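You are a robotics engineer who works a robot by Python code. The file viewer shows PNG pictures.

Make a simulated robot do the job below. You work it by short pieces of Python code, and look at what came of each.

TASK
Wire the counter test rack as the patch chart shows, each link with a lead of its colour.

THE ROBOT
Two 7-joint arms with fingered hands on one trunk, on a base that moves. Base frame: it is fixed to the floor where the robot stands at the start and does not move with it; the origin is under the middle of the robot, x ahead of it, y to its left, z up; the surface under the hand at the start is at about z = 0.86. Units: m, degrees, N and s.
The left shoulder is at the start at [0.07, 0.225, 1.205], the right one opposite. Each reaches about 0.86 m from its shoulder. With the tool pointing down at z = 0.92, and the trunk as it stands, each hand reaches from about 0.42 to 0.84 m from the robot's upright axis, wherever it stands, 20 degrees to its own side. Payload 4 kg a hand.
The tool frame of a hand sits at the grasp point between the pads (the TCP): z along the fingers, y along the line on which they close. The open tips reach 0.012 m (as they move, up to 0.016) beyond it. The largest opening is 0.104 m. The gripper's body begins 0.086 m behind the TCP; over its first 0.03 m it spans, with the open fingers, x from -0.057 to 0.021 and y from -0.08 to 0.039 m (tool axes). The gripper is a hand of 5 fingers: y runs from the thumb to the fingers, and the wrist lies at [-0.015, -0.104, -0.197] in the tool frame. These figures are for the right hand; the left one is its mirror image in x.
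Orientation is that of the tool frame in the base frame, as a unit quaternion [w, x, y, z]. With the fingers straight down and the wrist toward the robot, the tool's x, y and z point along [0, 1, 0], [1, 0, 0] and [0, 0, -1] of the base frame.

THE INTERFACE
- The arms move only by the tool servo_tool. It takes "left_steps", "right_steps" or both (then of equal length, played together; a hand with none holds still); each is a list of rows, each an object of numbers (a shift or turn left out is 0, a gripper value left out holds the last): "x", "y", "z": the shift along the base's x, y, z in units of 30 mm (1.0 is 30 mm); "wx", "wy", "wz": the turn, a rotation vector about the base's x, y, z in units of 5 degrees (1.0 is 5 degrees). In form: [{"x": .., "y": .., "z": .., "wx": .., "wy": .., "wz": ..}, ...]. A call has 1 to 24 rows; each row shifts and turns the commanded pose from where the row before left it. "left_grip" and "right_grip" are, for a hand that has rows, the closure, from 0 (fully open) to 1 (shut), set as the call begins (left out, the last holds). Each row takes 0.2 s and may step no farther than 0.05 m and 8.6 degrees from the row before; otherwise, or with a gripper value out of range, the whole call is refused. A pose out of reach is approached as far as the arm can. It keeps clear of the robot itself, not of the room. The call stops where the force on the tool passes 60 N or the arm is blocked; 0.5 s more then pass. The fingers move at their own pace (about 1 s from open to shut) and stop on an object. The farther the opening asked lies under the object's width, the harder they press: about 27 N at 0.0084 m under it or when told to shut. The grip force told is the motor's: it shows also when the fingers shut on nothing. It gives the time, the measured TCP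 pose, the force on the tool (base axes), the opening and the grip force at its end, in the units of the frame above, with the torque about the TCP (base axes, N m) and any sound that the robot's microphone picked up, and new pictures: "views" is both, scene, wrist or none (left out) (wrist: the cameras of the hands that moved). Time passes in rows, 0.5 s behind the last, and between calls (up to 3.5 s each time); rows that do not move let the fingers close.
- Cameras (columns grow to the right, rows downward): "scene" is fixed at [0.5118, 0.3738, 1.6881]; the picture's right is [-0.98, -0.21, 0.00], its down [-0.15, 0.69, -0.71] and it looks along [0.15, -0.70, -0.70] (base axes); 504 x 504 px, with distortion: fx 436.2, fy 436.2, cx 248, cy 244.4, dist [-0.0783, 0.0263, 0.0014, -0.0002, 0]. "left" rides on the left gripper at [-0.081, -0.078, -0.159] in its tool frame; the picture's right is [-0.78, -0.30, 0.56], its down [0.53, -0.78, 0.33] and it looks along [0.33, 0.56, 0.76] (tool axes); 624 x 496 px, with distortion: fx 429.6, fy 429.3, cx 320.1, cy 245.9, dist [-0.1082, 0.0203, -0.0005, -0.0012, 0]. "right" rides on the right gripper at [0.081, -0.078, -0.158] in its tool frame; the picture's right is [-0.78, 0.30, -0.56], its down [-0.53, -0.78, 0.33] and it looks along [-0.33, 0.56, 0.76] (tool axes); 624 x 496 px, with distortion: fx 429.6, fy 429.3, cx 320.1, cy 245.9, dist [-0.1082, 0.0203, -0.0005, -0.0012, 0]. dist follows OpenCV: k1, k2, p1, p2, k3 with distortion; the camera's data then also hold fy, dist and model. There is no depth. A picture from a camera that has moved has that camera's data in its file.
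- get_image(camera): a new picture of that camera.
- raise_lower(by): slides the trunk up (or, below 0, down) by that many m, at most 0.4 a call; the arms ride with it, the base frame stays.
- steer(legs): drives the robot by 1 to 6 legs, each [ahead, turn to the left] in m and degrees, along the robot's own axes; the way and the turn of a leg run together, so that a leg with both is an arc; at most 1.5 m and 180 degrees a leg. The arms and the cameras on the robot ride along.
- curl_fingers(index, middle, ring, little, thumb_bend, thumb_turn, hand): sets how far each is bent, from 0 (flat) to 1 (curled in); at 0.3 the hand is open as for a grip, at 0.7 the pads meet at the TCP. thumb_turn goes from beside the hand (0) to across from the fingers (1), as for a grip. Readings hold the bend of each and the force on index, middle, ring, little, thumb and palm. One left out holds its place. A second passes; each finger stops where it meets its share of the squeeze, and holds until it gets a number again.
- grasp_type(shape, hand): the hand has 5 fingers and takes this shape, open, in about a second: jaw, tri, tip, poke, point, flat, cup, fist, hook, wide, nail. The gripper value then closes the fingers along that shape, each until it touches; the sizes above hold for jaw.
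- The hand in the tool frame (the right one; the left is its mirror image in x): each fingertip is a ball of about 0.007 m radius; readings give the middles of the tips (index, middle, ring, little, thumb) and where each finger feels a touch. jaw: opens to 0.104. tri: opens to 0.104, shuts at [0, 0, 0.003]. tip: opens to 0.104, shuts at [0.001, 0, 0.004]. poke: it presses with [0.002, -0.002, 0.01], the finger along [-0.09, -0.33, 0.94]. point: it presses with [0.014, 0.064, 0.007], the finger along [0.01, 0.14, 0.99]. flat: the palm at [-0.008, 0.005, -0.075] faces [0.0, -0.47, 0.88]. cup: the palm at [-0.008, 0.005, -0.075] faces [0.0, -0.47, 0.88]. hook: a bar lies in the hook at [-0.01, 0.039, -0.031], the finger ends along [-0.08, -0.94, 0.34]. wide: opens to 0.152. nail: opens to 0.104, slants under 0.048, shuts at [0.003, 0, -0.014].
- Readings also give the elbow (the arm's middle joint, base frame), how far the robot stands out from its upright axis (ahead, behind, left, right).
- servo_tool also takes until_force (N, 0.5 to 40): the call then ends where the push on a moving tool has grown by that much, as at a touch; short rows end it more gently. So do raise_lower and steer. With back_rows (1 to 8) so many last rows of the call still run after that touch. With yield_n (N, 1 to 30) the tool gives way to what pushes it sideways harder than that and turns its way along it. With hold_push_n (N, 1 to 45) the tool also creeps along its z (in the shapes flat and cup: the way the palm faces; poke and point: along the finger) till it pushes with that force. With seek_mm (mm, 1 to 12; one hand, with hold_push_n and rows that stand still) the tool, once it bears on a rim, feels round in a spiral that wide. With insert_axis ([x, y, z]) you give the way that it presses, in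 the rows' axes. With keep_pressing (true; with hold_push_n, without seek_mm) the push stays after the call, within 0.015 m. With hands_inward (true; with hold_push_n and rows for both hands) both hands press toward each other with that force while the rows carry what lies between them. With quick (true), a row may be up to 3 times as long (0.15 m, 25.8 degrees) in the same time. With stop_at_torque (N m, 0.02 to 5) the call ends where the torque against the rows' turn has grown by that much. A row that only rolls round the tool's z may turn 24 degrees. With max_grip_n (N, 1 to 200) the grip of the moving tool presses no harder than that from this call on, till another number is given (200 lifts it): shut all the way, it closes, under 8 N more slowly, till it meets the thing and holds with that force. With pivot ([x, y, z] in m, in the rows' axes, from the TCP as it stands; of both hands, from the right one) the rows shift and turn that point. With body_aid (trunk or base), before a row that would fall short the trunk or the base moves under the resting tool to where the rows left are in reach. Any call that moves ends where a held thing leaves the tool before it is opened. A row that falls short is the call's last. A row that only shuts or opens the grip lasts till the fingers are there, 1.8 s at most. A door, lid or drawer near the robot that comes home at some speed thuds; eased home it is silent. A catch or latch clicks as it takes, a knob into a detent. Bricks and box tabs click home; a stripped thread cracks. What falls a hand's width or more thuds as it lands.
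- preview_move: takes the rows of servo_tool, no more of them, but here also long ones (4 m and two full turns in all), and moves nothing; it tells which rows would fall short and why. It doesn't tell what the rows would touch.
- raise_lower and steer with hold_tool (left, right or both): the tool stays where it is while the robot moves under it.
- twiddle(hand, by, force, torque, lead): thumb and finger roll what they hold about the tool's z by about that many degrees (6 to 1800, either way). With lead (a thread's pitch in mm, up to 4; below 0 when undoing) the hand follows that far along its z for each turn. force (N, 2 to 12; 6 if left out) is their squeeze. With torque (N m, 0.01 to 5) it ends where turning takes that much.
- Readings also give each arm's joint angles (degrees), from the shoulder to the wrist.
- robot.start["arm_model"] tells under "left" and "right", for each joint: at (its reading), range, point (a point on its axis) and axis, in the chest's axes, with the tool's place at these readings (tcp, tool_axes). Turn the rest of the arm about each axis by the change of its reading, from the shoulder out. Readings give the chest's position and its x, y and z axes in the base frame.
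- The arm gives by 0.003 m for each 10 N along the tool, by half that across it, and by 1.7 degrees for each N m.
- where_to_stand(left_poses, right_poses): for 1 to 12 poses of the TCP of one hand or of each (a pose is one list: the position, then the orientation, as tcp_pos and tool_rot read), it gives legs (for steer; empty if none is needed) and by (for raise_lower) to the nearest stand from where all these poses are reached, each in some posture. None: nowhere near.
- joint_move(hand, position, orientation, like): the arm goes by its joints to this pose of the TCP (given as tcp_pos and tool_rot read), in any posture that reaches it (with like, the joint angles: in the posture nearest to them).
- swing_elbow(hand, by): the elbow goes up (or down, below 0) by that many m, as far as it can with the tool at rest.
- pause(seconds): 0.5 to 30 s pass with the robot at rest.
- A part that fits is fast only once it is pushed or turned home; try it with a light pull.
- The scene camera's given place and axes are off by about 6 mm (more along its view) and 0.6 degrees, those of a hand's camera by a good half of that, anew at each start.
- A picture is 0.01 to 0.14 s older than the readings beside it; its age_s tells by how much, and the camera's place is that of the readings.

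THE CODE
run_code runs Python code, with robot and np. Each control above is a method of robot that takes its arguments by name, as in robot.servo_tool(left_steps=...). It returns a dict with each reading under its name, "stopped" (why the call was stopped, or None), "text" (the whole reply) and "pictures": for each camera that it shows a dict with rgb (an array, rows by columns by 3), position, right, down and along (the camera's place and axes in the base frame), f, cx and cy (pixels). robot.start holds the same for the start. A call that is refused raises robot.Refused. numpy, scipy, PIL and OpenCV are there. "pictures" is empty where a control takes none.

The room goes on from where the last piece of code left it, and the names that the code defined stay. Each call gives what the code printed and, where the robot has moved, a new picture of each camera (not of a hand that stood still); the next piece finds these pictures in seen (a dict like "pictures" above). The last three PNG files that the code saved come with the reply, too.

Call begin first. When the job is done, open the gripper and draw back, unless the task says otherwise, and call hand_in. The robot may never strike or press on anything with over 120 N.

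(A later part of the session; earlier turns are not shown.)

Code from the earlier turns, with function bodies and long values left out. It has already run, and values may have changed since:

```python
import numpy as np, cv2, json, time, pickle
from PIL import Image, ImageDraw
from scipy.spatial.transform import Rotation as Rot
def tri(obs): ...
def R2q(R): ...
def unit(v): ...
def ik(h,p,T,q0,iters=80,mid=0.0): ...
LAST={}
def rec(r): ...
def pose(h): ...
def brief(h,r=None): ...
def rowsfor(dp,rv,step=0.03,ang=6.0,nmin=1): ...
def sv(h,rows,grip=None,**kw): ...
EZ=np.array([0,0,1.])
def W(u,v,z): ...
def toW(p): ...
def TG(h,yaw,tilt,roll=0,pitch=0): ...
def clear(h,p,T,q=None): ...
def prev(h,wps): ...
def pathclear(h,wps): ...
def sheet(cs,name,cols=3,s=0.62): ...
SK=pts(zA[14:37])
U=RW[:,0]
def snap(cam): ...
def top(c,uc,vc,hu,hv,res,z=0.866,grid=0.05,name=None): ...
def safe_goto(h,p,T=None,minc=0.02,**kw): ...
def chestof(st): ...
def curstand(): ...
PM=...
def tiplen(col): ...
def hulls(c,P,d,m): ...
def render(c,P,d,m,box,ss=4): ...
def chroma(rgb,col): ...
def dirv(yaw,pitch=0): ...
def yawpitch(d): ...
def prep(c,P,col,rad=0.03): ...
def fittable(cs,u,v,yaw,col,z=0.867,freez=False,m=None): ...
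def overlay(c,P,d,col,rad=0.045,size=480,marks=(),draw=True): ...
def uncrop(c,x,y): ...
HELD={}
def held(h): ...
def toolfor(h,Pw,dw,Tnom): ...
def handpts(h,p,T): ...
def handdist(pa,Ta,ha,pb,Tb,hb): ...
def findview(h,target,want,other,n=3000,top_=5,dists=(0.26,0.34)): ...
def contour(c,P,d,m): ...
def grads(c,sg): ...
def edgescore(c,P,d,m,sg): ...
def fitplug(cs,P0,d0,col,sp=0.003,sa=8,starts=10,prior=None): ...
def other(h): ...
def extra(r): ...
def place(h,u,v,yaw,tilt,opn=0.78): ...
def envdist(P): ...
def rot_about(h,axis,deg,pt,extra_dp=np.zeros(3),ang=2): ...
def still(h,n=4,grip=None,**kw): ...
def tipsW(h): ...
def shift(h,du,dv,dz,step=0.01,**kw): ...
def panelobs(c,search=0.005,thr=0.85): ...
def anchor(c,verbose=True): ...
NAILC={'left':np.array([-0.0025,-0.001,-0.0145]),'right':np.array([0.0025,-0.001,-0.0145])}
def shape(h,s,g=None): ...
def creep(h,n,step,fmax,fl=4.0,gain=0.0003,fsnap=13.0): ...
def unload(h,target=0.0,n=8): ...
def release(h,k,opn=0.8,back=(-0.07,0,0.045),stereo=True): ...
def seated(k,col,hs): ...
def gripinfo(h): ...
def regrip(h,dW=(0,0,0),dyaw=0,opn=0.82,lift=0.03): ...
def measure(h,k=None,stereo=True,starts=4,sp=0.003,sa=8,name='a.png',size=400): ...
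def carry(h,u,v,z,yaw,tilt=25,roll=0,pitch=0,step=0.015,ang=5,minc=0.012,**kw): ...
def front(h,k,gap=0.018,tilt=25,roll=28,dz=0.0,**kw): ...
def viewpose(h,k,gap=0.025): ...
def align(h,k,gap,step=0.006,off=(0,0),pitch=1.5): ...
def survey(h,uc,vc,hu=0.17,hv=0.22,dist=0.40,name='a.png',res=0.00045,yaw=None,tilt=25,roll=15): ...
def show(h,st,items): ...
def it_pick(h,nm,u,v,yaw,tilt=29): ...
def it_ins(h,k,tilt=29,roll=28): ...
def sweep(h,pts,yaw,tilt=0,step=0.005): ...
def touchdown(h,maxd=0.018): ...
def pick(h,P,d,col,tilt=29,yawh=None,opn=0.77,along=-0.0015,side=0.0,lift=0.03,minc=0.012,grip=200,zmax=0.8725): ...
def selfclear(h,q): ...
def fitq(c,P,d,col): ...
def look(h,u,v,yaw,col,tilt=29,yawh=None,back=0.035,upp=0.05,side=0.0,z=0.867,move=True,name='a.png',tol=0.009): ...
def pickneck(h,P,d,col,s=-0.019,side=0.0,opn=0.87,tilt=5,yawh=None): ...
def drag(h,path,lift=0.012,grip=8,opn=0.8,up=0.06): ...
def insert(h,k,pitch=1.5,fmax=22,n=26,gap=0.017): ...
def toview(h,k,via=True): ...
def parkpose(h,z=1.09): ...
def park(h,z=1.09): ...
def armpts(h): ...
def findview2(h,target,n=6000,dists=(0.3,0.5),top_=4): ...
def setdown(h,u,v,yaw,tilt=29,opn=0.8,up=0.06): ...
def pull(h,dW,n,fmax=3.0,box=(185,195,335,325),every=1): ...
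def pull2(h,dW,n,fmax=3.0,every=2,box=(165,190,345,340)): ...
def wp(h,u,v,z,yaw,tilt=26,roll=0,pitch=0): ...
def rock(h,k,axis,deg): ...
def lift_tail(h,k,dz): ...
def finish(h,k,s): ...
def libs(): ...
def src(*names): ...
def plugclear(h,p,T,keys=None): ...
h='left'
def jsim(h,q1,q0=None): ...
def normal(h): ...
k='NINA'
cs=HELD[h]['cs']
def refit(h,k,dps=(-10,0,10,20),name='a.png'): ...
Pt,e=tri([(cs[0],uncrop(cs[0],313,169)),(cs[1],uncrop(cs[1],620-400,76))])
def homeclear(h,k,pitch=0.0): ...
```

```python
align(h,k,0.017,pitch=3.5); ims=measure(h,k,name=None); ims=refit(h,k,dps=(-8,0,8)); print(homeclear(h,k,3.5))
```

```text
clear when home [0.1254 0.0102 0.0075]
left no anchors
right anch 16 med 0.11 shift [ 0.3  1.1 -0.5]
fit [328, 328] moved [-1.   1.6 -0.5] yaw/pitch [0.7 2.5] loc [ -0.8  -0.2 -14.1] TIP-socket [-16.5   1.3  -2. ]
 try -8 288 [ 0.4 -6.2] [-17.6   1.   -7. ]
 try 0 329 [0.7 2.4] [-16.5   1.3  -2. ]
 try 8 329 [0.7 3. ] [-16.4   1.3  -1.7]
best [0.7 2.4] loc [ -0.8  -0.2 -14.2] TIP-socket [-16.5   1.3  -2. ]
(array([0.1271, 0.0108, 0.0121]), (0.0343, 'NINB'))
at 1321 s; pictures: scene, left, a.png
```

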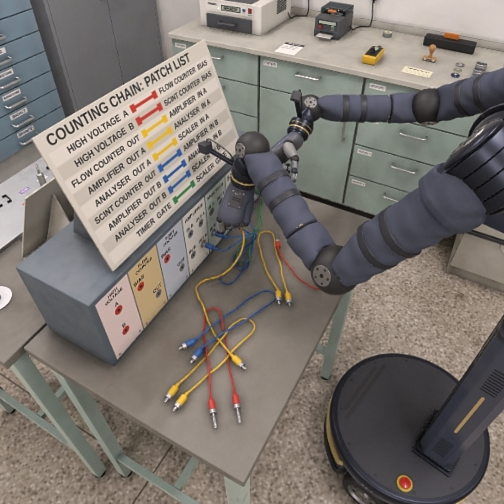

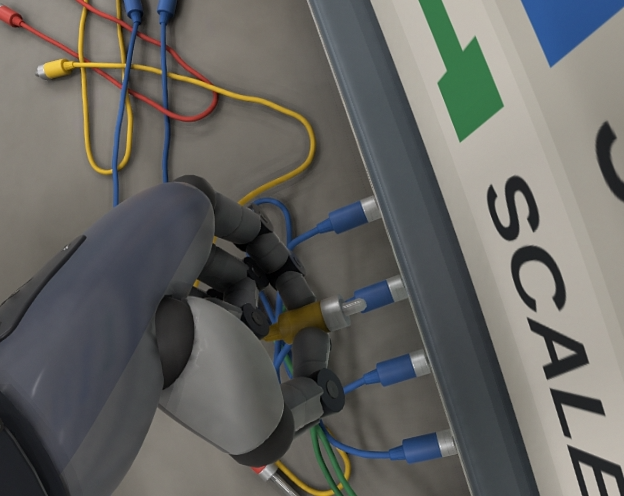

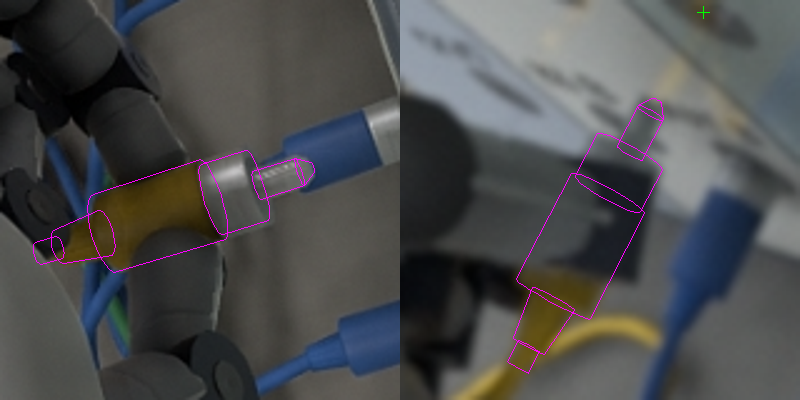

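```python
align(h,k,0.002,pitch=1.5,off=(0.0003,0)); s=creep(h,26,0.001,16); print(s)
s=finish(h,k,s); print(s)
```

```text
clear when home [0.1269 0.0088 0.0051]
1.0:[-0.2 0.1 -0.4|24] 2.0:[0.2 0.2 -0.3|24] 3.0:[0.1 0.2 -0.1|24] 4.0:[-1.1 0.2 -0.6|24] 5.0:[-1.9 0.2 -1.2|24] 6.0:[-2.9 0.2 -0.6|24] 7.0:[-4.1 -0.2 -0.7|24] 8.0:[-4.8 0.3 -0.6|24] 9.0:[-5.1 -0.1 -0.1|24] 10.0:[-5.7 0.9 -0.6|24] 11.0:[-6.9 0.4 -0.4|24] 12.0:[-8.7 0.3 -0.7|24] 13.0:[-10.4 -0.4 -0.8|24] 14.0:[-11.6 0.0 -0.8|24] 15.0:[-9.1 -0.1 -0.8|24]heard: snap 16.0:[-8.9 -0.5 0.1|24] 17.0:[-9.0 -0.5 -0.7|24] 18.0:[-10.0 0.1 -0.1|24] 19.0:[-11.7 -0.2 -0.2|24] 20.0:[-13.2 0.4 -0.4|24] travel [13.9  0.1 -1.4]
True
1.0:[-14.9 0.0 -0.6|24] travel [0.2 0.1 0. ]
force now [ 0.  -0.4 -0.2]
force now [ 2.4 -0.4  0.7]
force now [ 0.7 -0.4  0.6]
left anch 10 med 0.04 shift [ 0.6  0.  -1.3]
right anch 19 med 0.09 shift [ 0.3  1.  -0.5]
NINA body centre - socket [-18.   -0.9  -0.2] [1.  2.1] [297, 297, 293]
True
at 1354 s; pictures: scene, left, a.png
```

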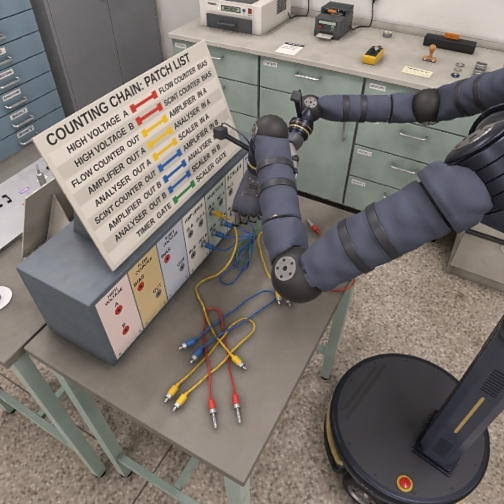

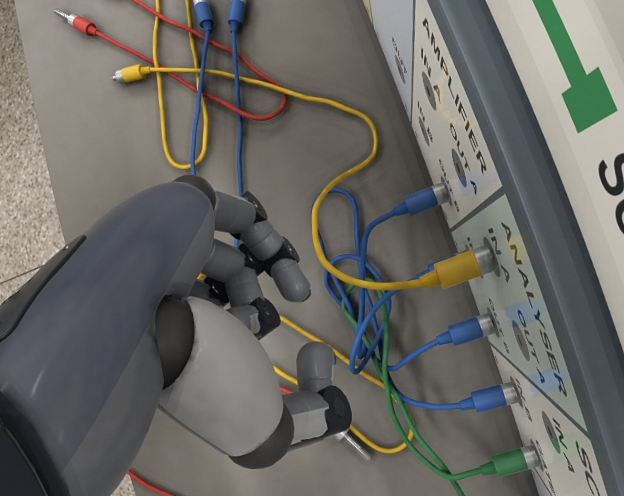

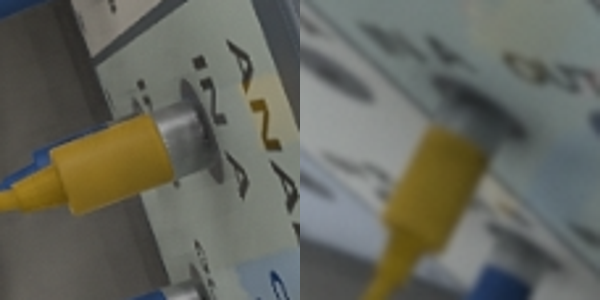

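```python
p,T=pose('right'); safe_goto('right',p+W(-0.06,-0.08,0.05),T)
p,T=pose(h); safe_goto(h,p+W(-0.05,0.05,0.0),T)
safe_goto(h,W(0.69,-0.02,1.0),TG(h,-60,20,10)); shape(h,'tip',0.805)
c=survey(h,0.68,0.09,hu=0.13,hv=0.17,dist=0.30,res=0.00033,tilt=15,roll=5); brief(h)
```

```text
cam [0.5702 0.1294 1.1458]
left t 1364.2 p [0.6562, -0.0296, 0.9625] F [-0.1, 0.1, -0.5] gap 0.022 gf 0.0 ff [0.0, 0.1, 0.0, 0.0, 0.1, 0.0] q [23.1, 104.0, -78.3, 103.0, 2.4, 6.1, 109.6]
at 1364 s; pictures: scene, right, left, a.png
```

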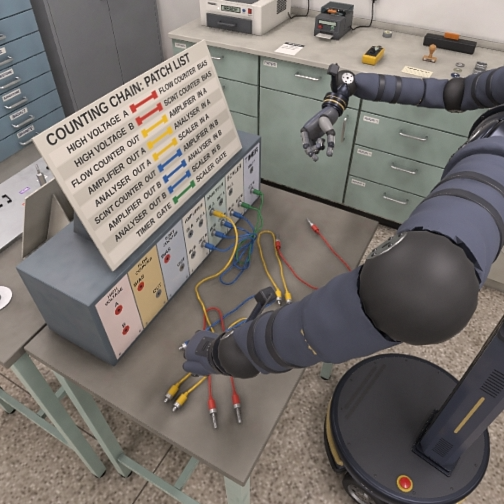

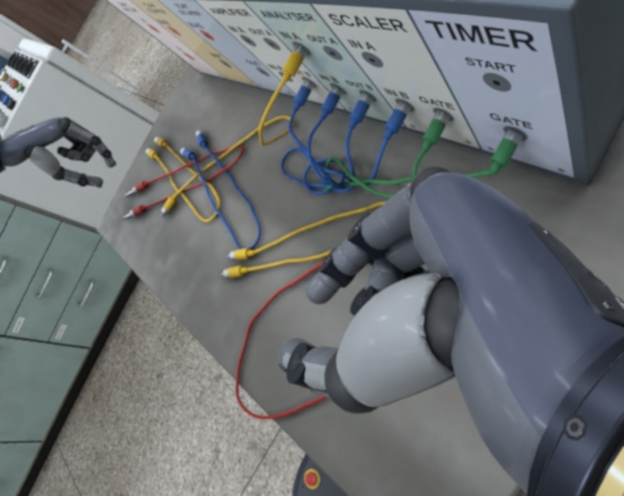

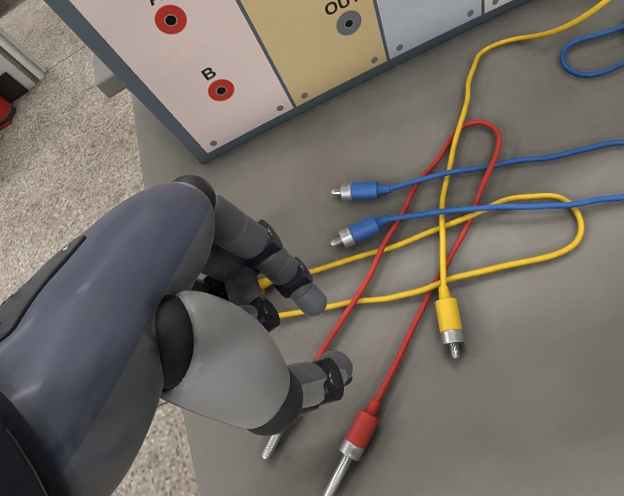

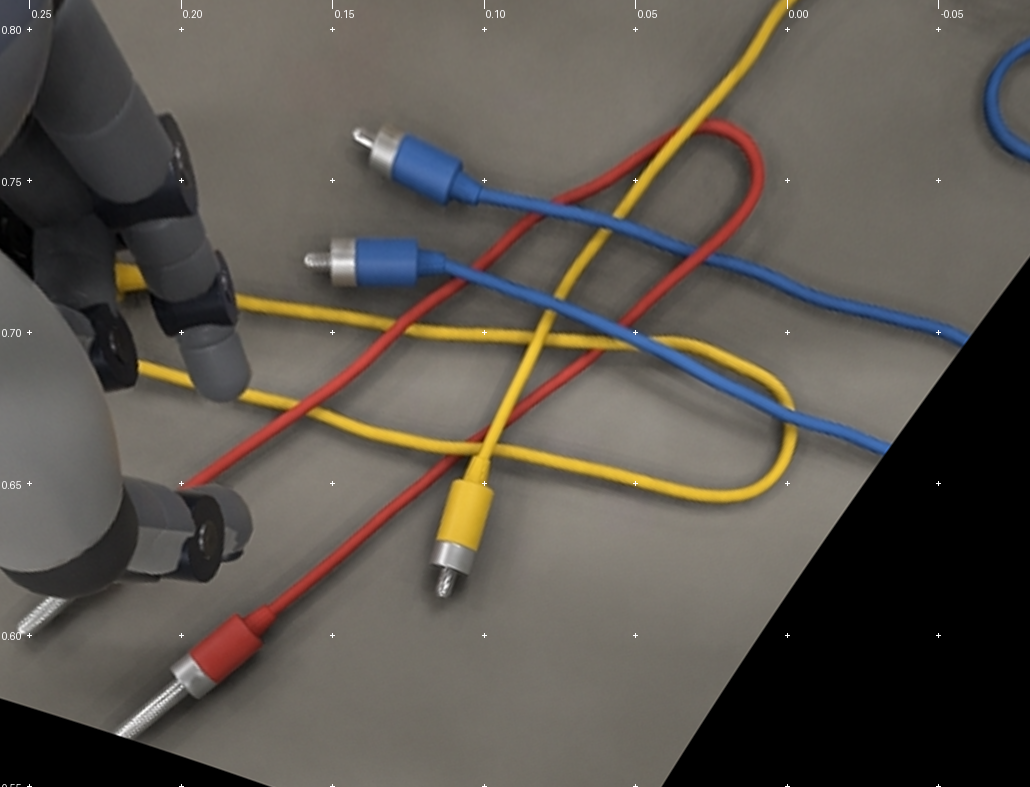

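```python
cL=c
open('lib27.py','a').write('''
def repost(h,seed=(-20,45,15,115,70,-60,10.),minc=0.06):
    p,T=pose(h);o,C=chestof(curstand());q,e,m=ik(h,C.T@(p-o),C.T@T,np.array(seed,float),iters=50);js=jsim(h,q);print('to',np.round(q),round(e,4),round(m),js)
    if e<2e-3 and js[0].min()>minc and q[1]<75 and q[5]<-20 and p[2]>1.0:
        r=rec(robot.joint_move(hand=h,position=p.tolist(),orientation=R2q(T),like=q.tolist())); extra(r); brief(h); return True
    return False
''')
exec(open('lib27.py').read())
safe_goto(h,W(0.63,0.12,1.04)); brief(h)
repost(h)
```

```text
left t 1365.6 p [0.6375, -0.0727, 1.0386] F [-0.4, -1.4, 0.0] gap 0.022 gf 0.0 ff [0.1, 0.0, 0.0, 0.1, 0.0, 0.0] q [11.8, 116.9, -63.8, 118.4, 5.5, 1.6, 115.2]  
to [-44.  46.  49. 118.  71. -66.  10.] 0.0 22 (array([0.187, 0.084, 0.1  ]), array([ 0.63, -0.01,  1.03]), array([0.75, 0.12, 1.04]))
left t 1369.3 p [0.6366, -0.0733, 1.0377] F [0.4, 0.1, 0.5] gap 0.022 gf 0.0 ff [0.0, 0.0, 0.1, 0.1, 0.0, 0.0] q [-43.6, 45.7, 48.6, 118.5, 71.1, -66.9, 9.4]
at 1369 s; pictures: scene, left
```

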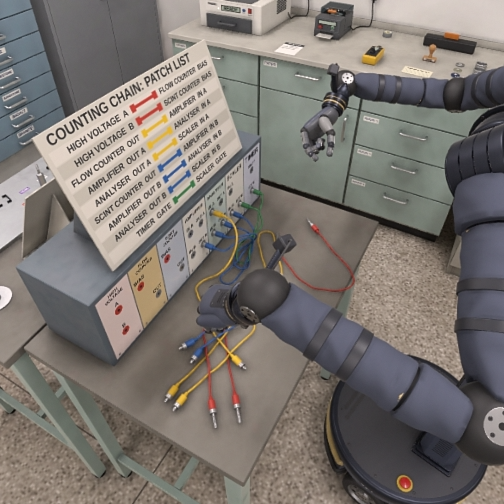

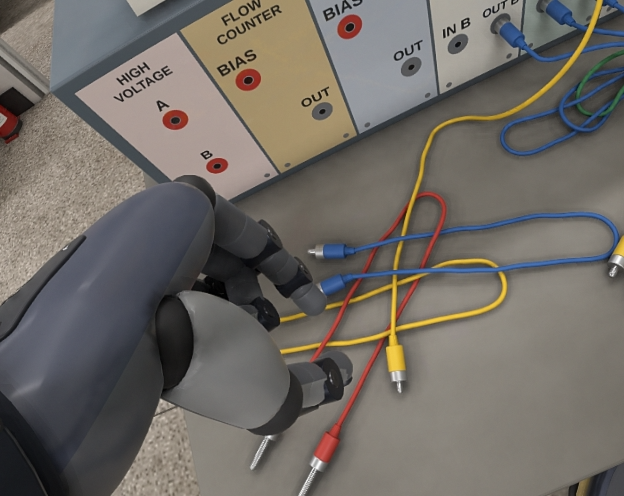

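```python
P,d,c,im=look(h,0.7235,0.132,90,'blue',tilt=5,yawh=-90,back=0.03,name=None)
Pc=P+d*0.013
wps=[(Pc+EZ*0.005,TG(h,-90,5)),(W(0.68,0.11,0.905),TG(h,-55,5)),(W(0.62,0.06,0.905),TG(h,-15,5)),(W(0.575,0.03,0.872),TG(h,10,5))]
print(prev(h,wps)[:300],pathclear(h,wps))
ok,im2=pickneck(h,P,d,'blue',s=0.013,side=0.0035,opn=0.81,yawh=yawpitch(d)[0]-180)
sheet([im,im2],'a.png',2,1); print(ok)
```

```text
plug [0.7224 0.1307 0.867 ] 87.8 cover 0.94 selfclear 0.106
every row is in reach
left fingertips at the last pose, as now bent (base frame): [[0.56, -0.126, 0.87], [0.544, -0.143, 0.919], [0.527, -0.145, 0.925], [0.514, -0.144, 0.931], [0.555, -0.16, 0.87]] [0.031  0.098  0.1394]
gap 0.017
True tips z [0.8709 0.8715] [0.0, 0.0, 0.1, 0.0, 0.0, 0.0] [[-0.0032, 0.0063, -0.0139], None, None, None, [-0.0036, -0.0077, -0.0145]]
True
at 1378 s; pictures: scene, left, a.png
```

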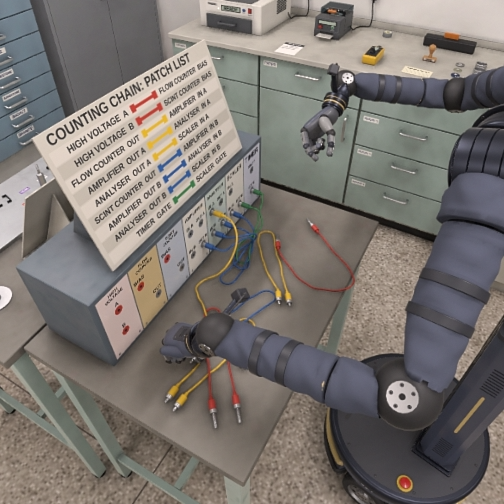

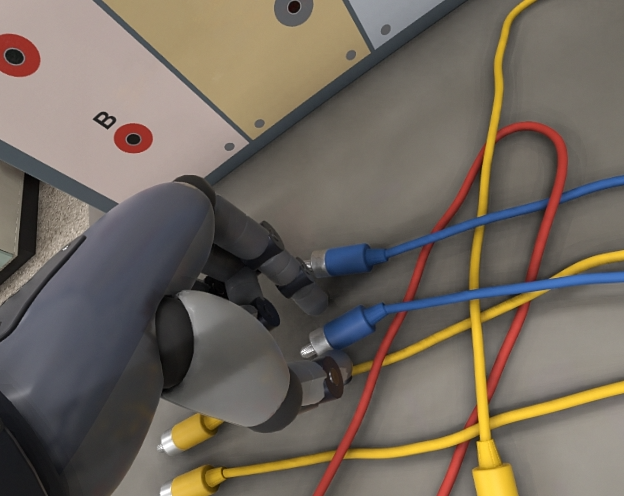

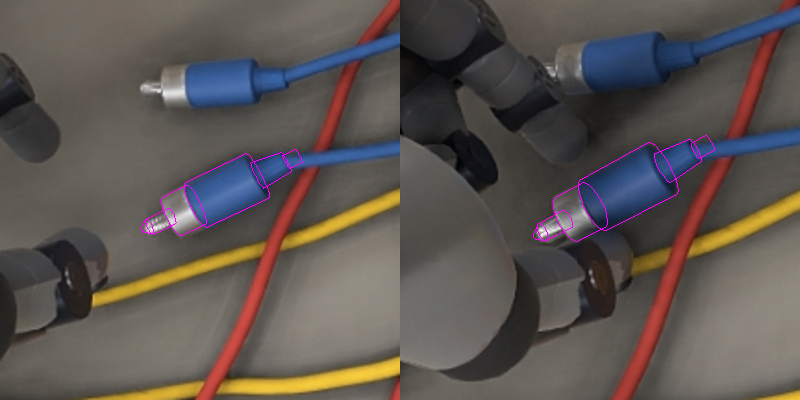

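```python
for i in range(5):
    F=still(h,4); print(np.round(F,1),np.round(tipsW(h)[:,2],4),LAST[h+'_finger forces'])
    if F[2]>2.0: break
    shift(h,0,0,-0.0008)
Image.fromarray(overlay(snap(h),P,d,'blue',0.04,500)).save('a.png')
```

```text
[-0.5 -0.6  2.5] [0.8709 0.8715] [0.0, 0.1, 0.1, 0.1, 0.0, 0.0]
at 1379 s; pictures: scene, a.png
```

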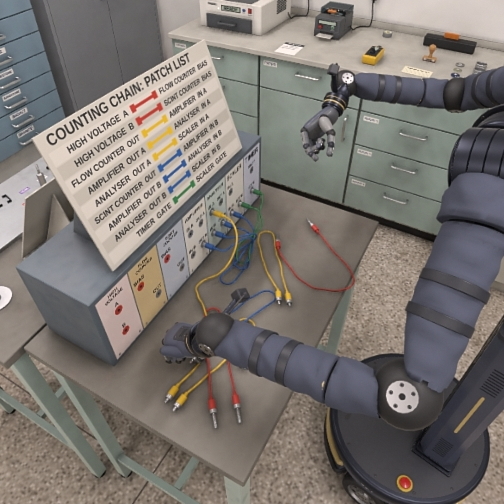

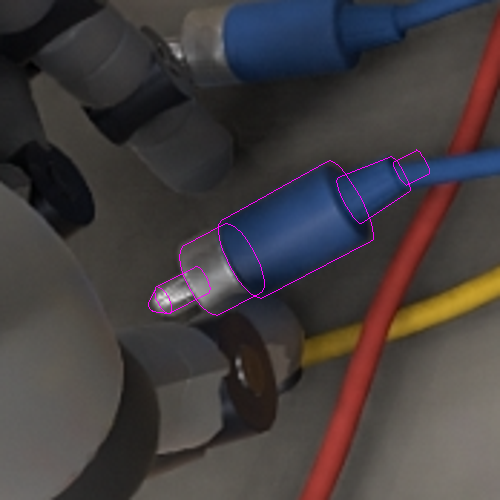

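```python
shift(h,0,0,0.0015); shift(h,0.0045,0,0,0.002); sv(h,[{}])
ok=touchdown(h,0.008); print(ok,np.round(tipsW(h)[:,2],4),LAST[h+'_finger forces'],LAST[h+'_mean force'])
Image.fromarray(overlay(snap(h),P,d,'blue',0.04,500)).save('a.png')
```

```text
True [0.8699 0.8716] [0.0, 0.0, 0.0, 0.0, 0.0, 0.1] [-0.49, -0.4, 1.42]
at 1383 s; pictures: scene, left, a.png
```

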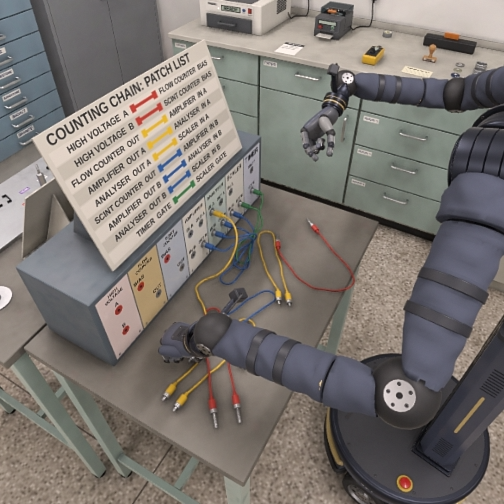

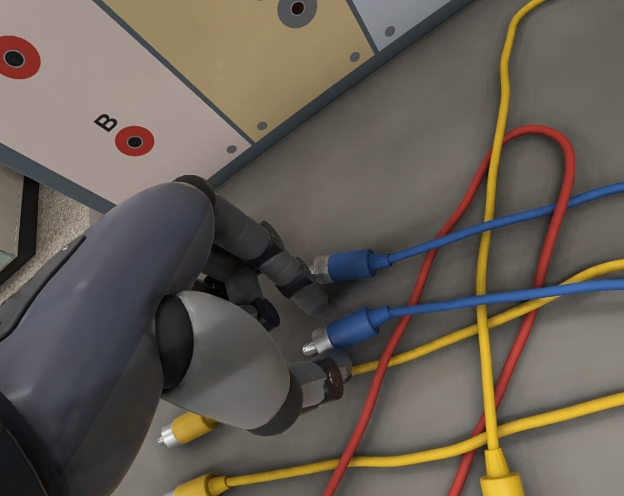

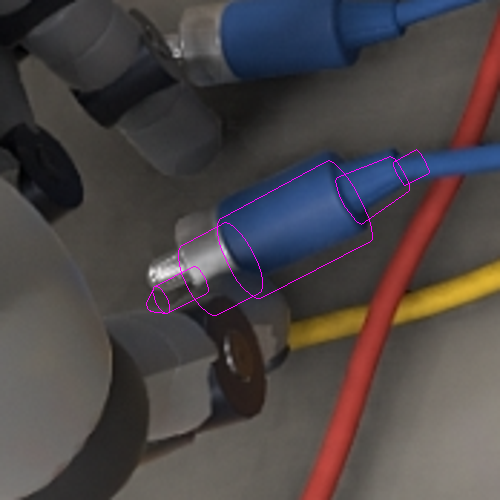

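```python
r=sv(h,[{}]*4,1.0,max_grip_n=10); r=shift(h,0,0,0.015,0.003); sv(h,[{}]); brief(h); print(LAST[h+'_touch'],LAST[h+'_fingertips'][0],LAST[h+'_fingertips'][4])
```

```text
left t 1387.8 p [0.7413, -0.0806, 0.8858] F [0.5, -0.2, -0.5] gap 0.0002 gf 10.1 ff [0.0, 0.1, 0.1, 0.0, 0.1, 0.0] q [-17.6, 48.6, 12.4, 88.8, 56.3, -45.4, -0.5]  
[[-0.0012, 0.0062, 0.0057], None, None, None, [0.0004, -0.0067, 0.006]] [-0.0029, 0.0026, 0.0033] [-0.0003, -0.0053, 0.0017]
at 1388 s; pictures: scene, left
```

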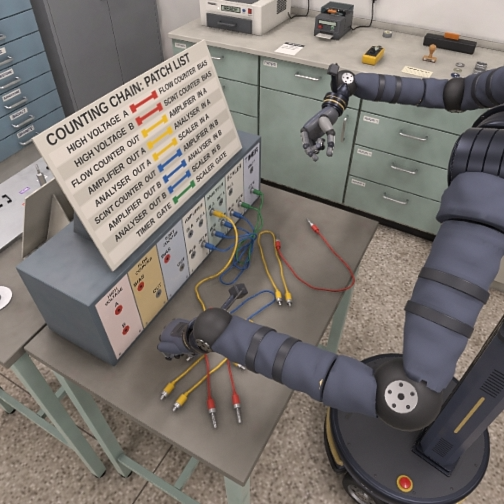

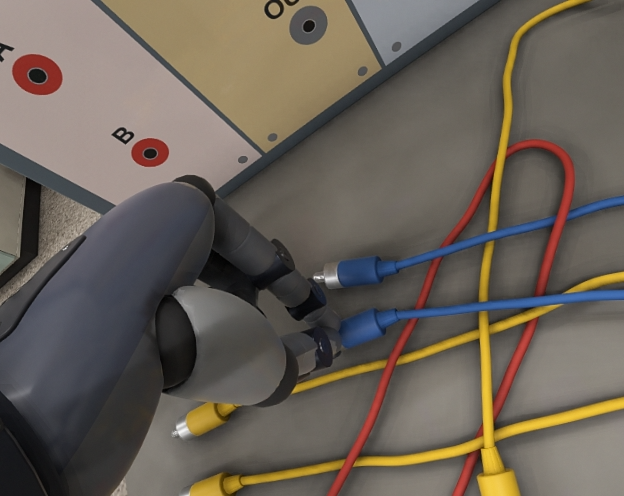

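```python
shift(h,0,0.03,0.04); sv(h,[{}],0.81); c=snap(h); top(c,0.71,0.10,0.07,0.10,0.0002,name='a.png')
P,d=fittable([c],0.727,0.131,85,'blue'); print(toW(P),yawpitch(d))
P2,d2=fittable([c],0.753,0.118,65,'blue'); print(toW(P2),yawpitch(d2))
```

```text
[0.7282 0.1292 0.867 ] (79.00829321458372, 0.0)
[0.7544 0.1172 0.867 ] (65.33962521317189, 0.0)
at 1391 s; pictures: scene, left, a.png
```

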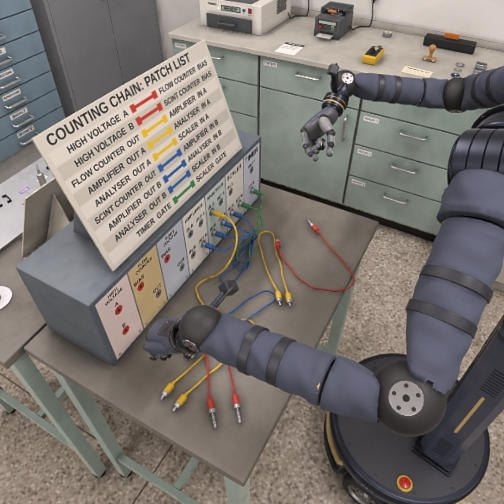

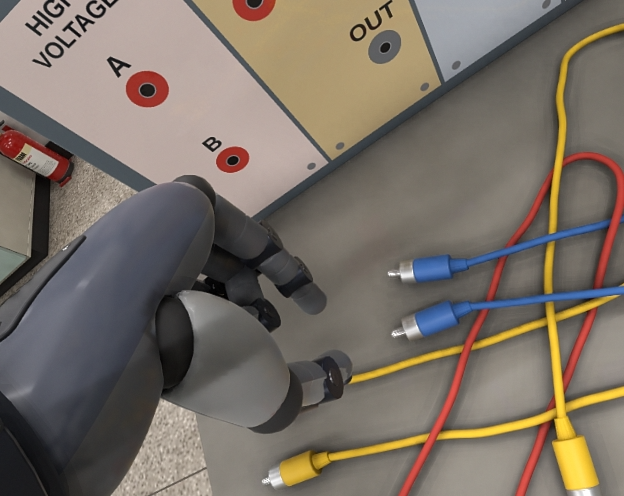

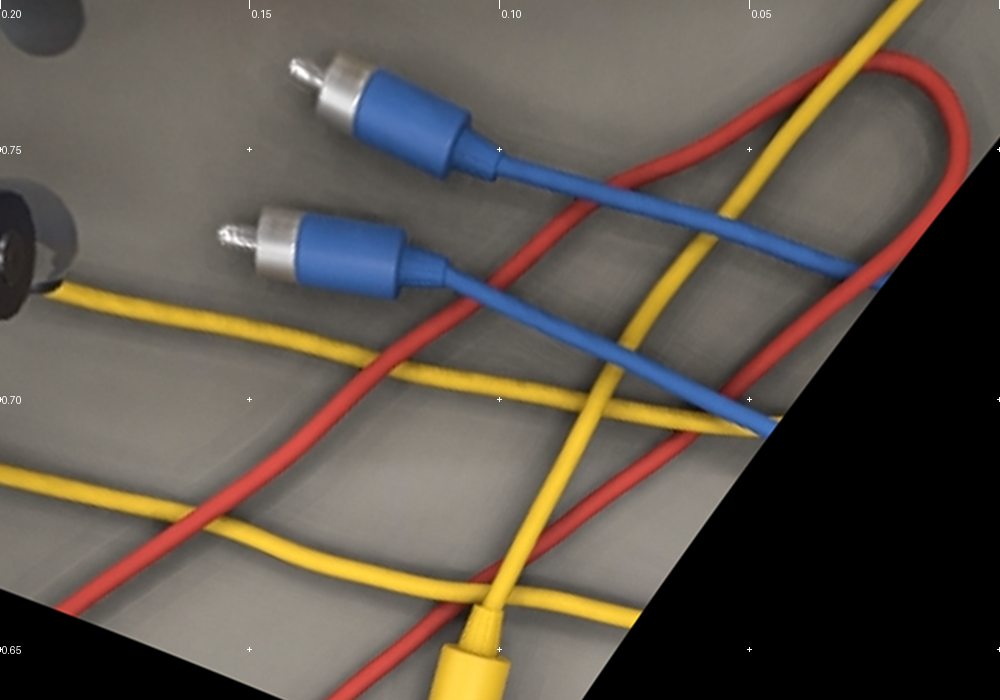

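```python
Pq=W(0.7185,0.172,0.863); dq=dirv(80)
ok,im=pickneck(h,Pq,dq,'yellow',s=0,opn=0.86,yawh=-100)
if ok:
    im=drag(h,[(-0.017,0,0)],lift=0.002,grip=6,opn=0.83,up=0.04)
    c=snap(h); top(c,0.71,0.10,0.07,0.10,0.0002,name='a.png')
    P,d=fittable([c],0.728,0.129,79,'blue'); print(toW(P),yawpitch(d))
```

```text
gap 0.0154
True tips z [0.8676 0.8687] [1.9, 0.0, 0.0, 0.1, 0.0, 0.1] [[-0.0031, 0.0158, 0.0118], None, None, None, None]
left t 1398.9 p [0.7382, -0.0514, 0.8737] F [0.5, 0.1, 0.2] gap 0.0002 gf 6.0 ff [0.0, 0.1, 0.1, 0.0, 0.1, 0.0] q [-18.2, 50.6, 13.1, 81.5, 70.9, -44.1, -20.4]  
left t 1399.9 p [0.7229, -0.0466, 0.8749] F [-0.4, -0.4, 0.4] gap 0.0002 gf 6.1 ff [0.0, 0.0, 0.1, 0.1, 0.1, 0.0] q [-22.8, 50.2, 15.9, 84.6, 71.0, -43.4, -19.9]  
[0.7264 0.1295 0.867 ] (79.0886447477965, 0.0)
at 1404 s; pictures: scene, left, a.png
```

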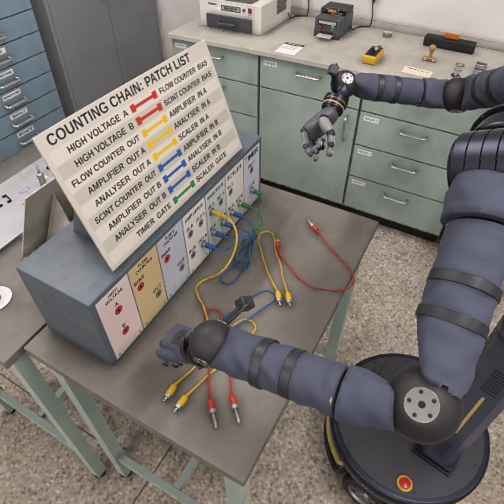

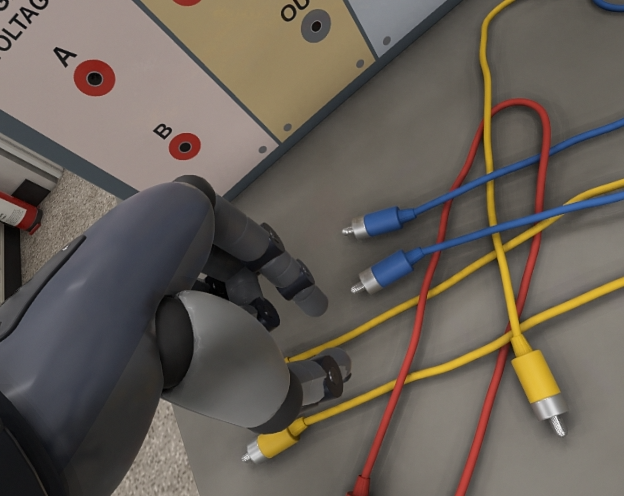

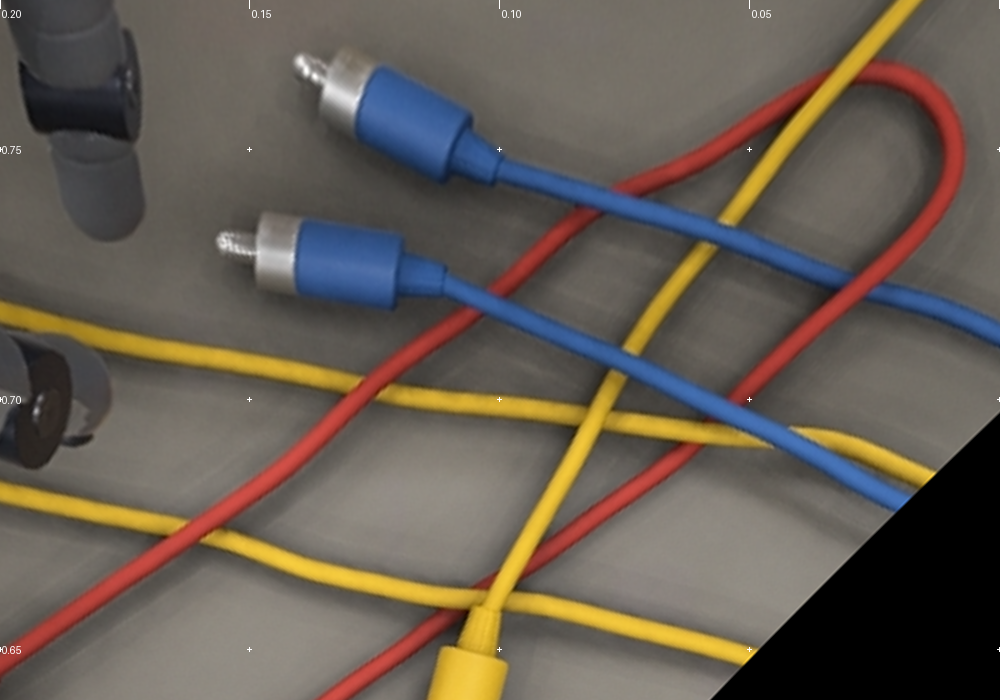

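```python
ok,im=pickneck(h,P,d,'blue',s=0.010,side=0.0015,opn=0.81,yawh=yawpitch(d)[0]-180)
Image.fromarray(im).save('a.png'); print(ok,LAST[h+'_mean force'])
```

```text
gap 0.0187
True tips z [0.8689 0.8713] [0.0, 0.0, 0.0, 0.0, 0.1, 0.0] [[-0.0031, 0.0158, 0.0118], None, None, None, None]
True [-0.19, -0.18, 2.06]
at 1410 s; pictures: scene, left, a.png
```

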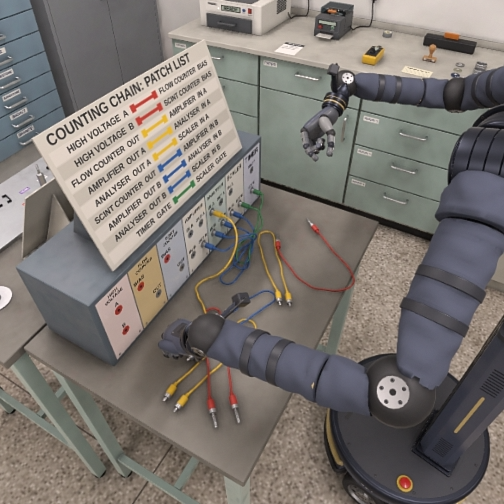

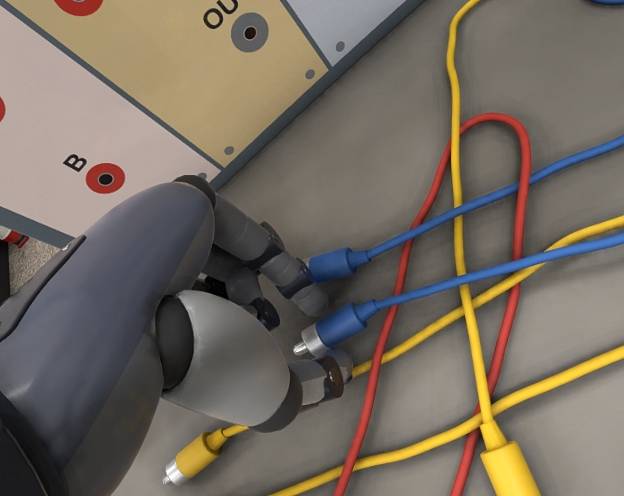

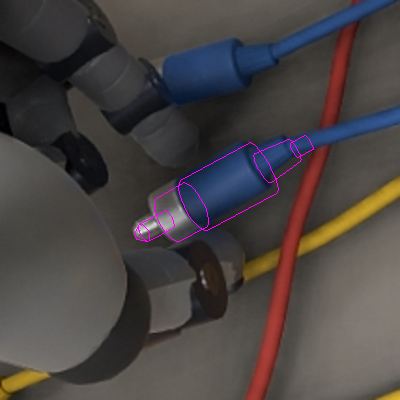

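```python
shift(h,0,0,0.002); sv(h,[{}]*2,0.875); print(LAST[h+'_finger_gap'],LAST[h+'_finger forces'],LAST[h+'_fingertips'][0],LAST[h+'_fingertips'][4])
ok=touchdown(h,0.008); print(ok,np.round(tipsW(h),4),LAST[h+'_finger forces'],LAST[h+'_mean force'],LAST[h+'_finger_gap'])
Image.fromarray(overlay(snap(h),P,d,'blue',0.04,500)).save('a.png')
```

```text
0.0125 [2.1, 0.1, 0.0, 0.0, 2.0, 0.0] [-0.0014, 0.0103, 0.0024] [0.0005, -0.0127, 0.0024]
True [[0.7418 0.1362 0.8678]
 [0.7148 0.1421 0.8707]] [1.4, 0.0, 0.0, 0.0, 0.2, 0.0] [0.34, 0.11, 0.73] 0.0134
at 1417 s; pictures: scene, left, a.png
```

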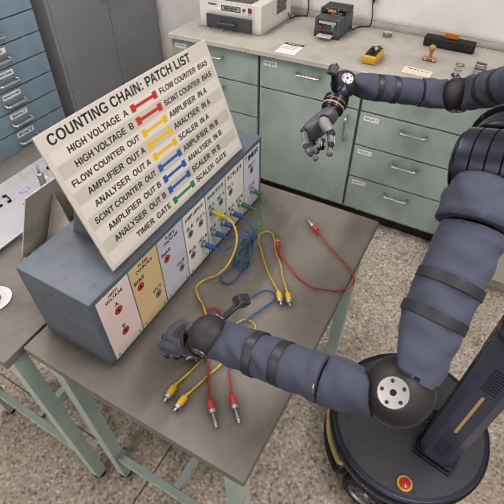

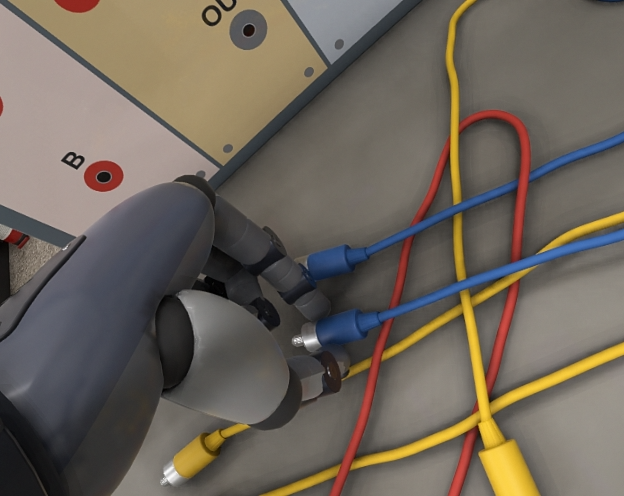

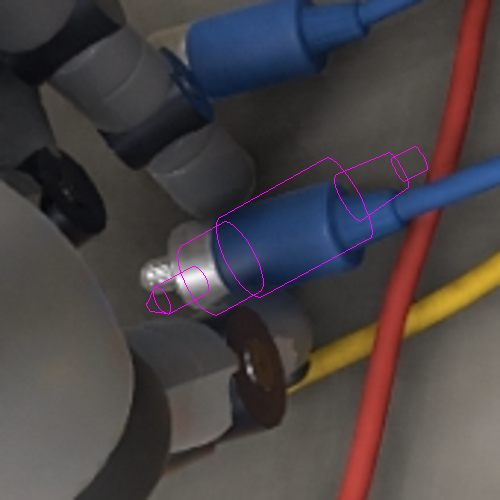

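```python
p,T=pose(h); ti=p+T@np.array(LAST[h+'_fingertips'][0])
rot_about(h,dirv(-101),5,ti); F=still(h,4); print(np.round(F,1),np.round(tipsW(h),4),LAST[h+'_finger forces'])
r=sv(h,[{}]*4,1.0,max_grip_n=7); brief(h); print(LAST[h+'_touch'],LAST[h+'_fingertips'][0],LAST[h+'_fingertips'][4])
r=shift(h,0,0,0.015,0.003); sv(h,[{}]); brief(h); print(LAST[h+'_touch'],LAST[h+'_fingertips'][0],LAST[h+'_fingertips'][4])
```

```text
[-0.5 -0.5  4.2] [[0.7432 0.1348 0.868 ]
 [0.7157 0.1417 0.869 ]] [0.3, 0.0, 0.1, 0.0, 0.2, 0.0]
left t 1420.6 p [0.7384, -0.0848, 0.872] F [-0.6, -0.2, 3.1] gap 0.0142 gf 7.4 ff [4.5, 0.1, 0.0, 0.0, 6.8, 0.0] q [-18.7, 48.2, 11.7, 85.3, 68.2, -39.2, -19.2]  
[[-0.001, 0.0052, 0.0033], None, None, None, [-0.0026, -0.0098, 0.0058]] [-0.0015, 0.0105, 0.0025] [0.0008, -0.013, 0.0024]
left t 1422.3 p [0.7365, -0.0856, 0.8854] F [-0.1, -0.7, 0.3] gap 0.0145 gf 6.8 ff [4.7, 0.1, 0.1, 0.1, 4.6, 0.0] q [-20.0, 49.2, 13.1, 87.6, 67.6, -40.3, -17.0]  
[[-0.001, 0.0058, 0.0038], None, None, None, [-0.0016, -0.0074, 0.0026]] [-0.0015, 0.0105, 0.0025] [0.0008, -0.013, 0.0024]
at 1422 s; pictures: scene, left
```

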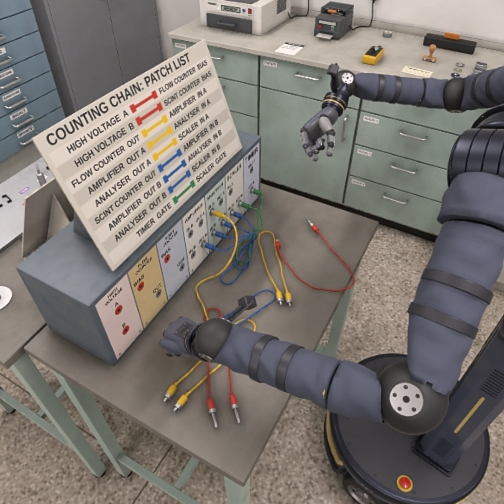

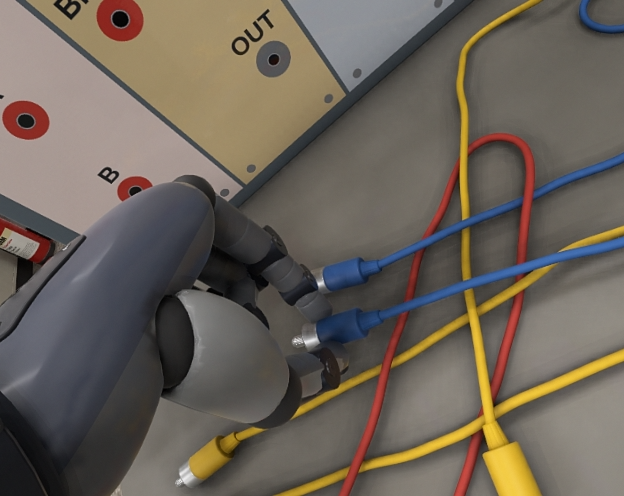

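```python
r=sv(h,[{}]*2,1.0,max_grip_n=10); print(LAST[h+'_finger_gap'],LAST[h+'_finger forces'])
ims=[]
for (u,v,z,y) in [(0.722,0.128,0.908,-98),(0.68,0.105,0.91,-60),(0.625,0.06,0.905,-15),(0.58,0.032,0.888,18)]:
    r=safe_goto(h,W(u,v,z),TG(h,y,5,-3),step=0.008,ang=4,minc=0.012); brief(h); ims.append(snap(h)['rgb'])
    if r['stopped'] or LAST[h+'_finger_gap']<0.005: break
sheet(ims,'a.png',2,0.7)
```

```text
0.0146 [7.2, 0.0, 0.0, 0.1, 7.1, 0.0]
left t 1425.0 p [0.7287, -0.0932, 0.9075] F [-0.6, 0.0, 0.3] gap 0.0141 gf 10.0 ff [7.3, 0.0, 0.0, 0.0, 7.2, 0.0] q [-23.4, 48.7, 16.6, 94.9, 60.0, -43.0, -5.8]  
left t 1427.6 p [0.6808, -0.1037, 0.9112] F [-1.2, -1.0, -0.4] gap 0.0124 gf 10.2 ff [8.0, 0.0, 0.0, 0.0, 8.2, 0.0] q [-22.1, 22.9, 22.9, 114.1, 10.6, -62.9, 36.7]  
left t 1430.7 p [0.615, -0.1296, 0.9046] F [-0.7, -0.5, -0.1] gap 0.0124 gf 9.9 ff [8.0, 0.1, 0.0, 0.0, 8.1, 0.0] q [-16.6, 11.4, 8.7, 119.5, -25.6, -93.9, 80.0]  
left t 1433.1 p [0.5632, -0.1442, 0.8887] F [-0.5, 0.2, -0.6] gap 0.0125 gf 10.1 ff [8.0, 0.0, 0.1, 0.1, 8.0, 0.0] q [-11.2, 0.6, 7.1, 114.1, -39.7, -111.3, 102.3]
at 1433 s; pictures: scene, left, a.png
```

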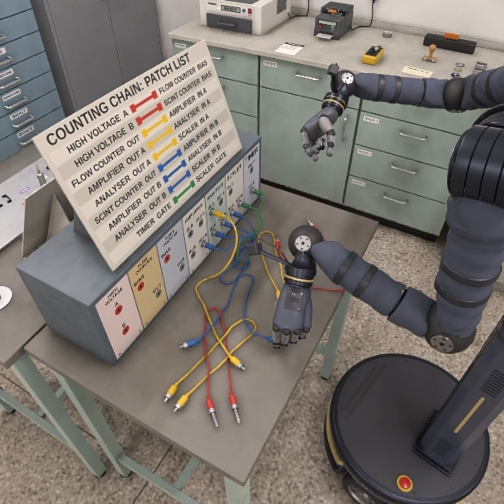

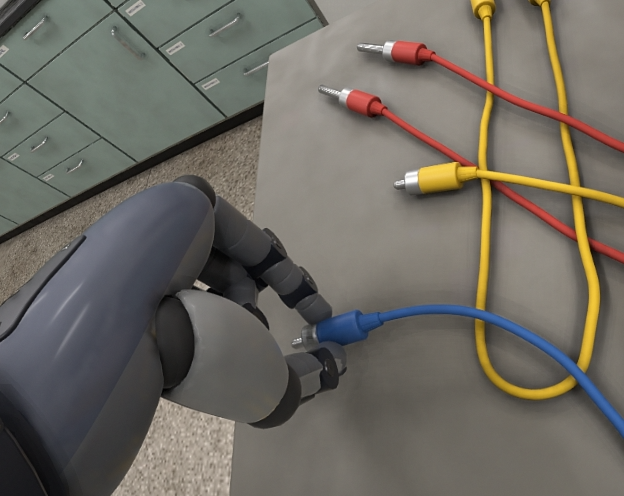

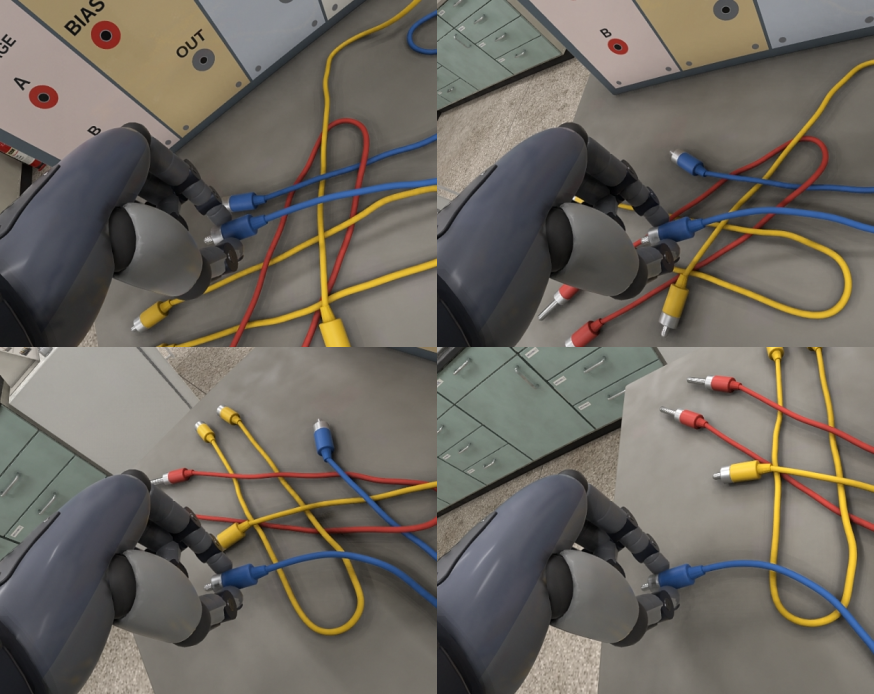

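```python
r=sv(h,rowsfor(-EZ*0.024,np.zeros(3),0.002),until_force=2.0); print(r['stopped'],np.round(tipsW(h),4))
sv(h,[{}],0.78); shift(h,0,0,0.025); 
safe_goto(h,W(0.60,0.06,0.95),TG(h,-40,10)); safe_goto(h,W(0.62,0.06,0.96),TG(h,-100,15))
shape(h,'nail',0.77); c=snap(h); top(c,0.66,0.0,0.13,0.17,0.00035,name='a.png'); brief(h)
```

```text
stopped in row 11 (left hand): the force on the tool changed by as much as was asked; the commanded pose now lies on the row's line, as far along as the tool got [[0.5774 0.0408 0.8705]
 [0.5849 0.0183 0.87  ]]
left t 1447.5 p [0.6093, -0.1291, 0.9611] F [-0.3, -0.2, -0.2] gap 0.0241 gf 0.0 ff [0.1, 0.0, 0.0, 0.1, 0.0, 0.0] q [-53.7, 53.2, 31.0, 118.0, 69.1, -38.3, 6.2]
at 1448 s; pictures: scene, left, a.png
```

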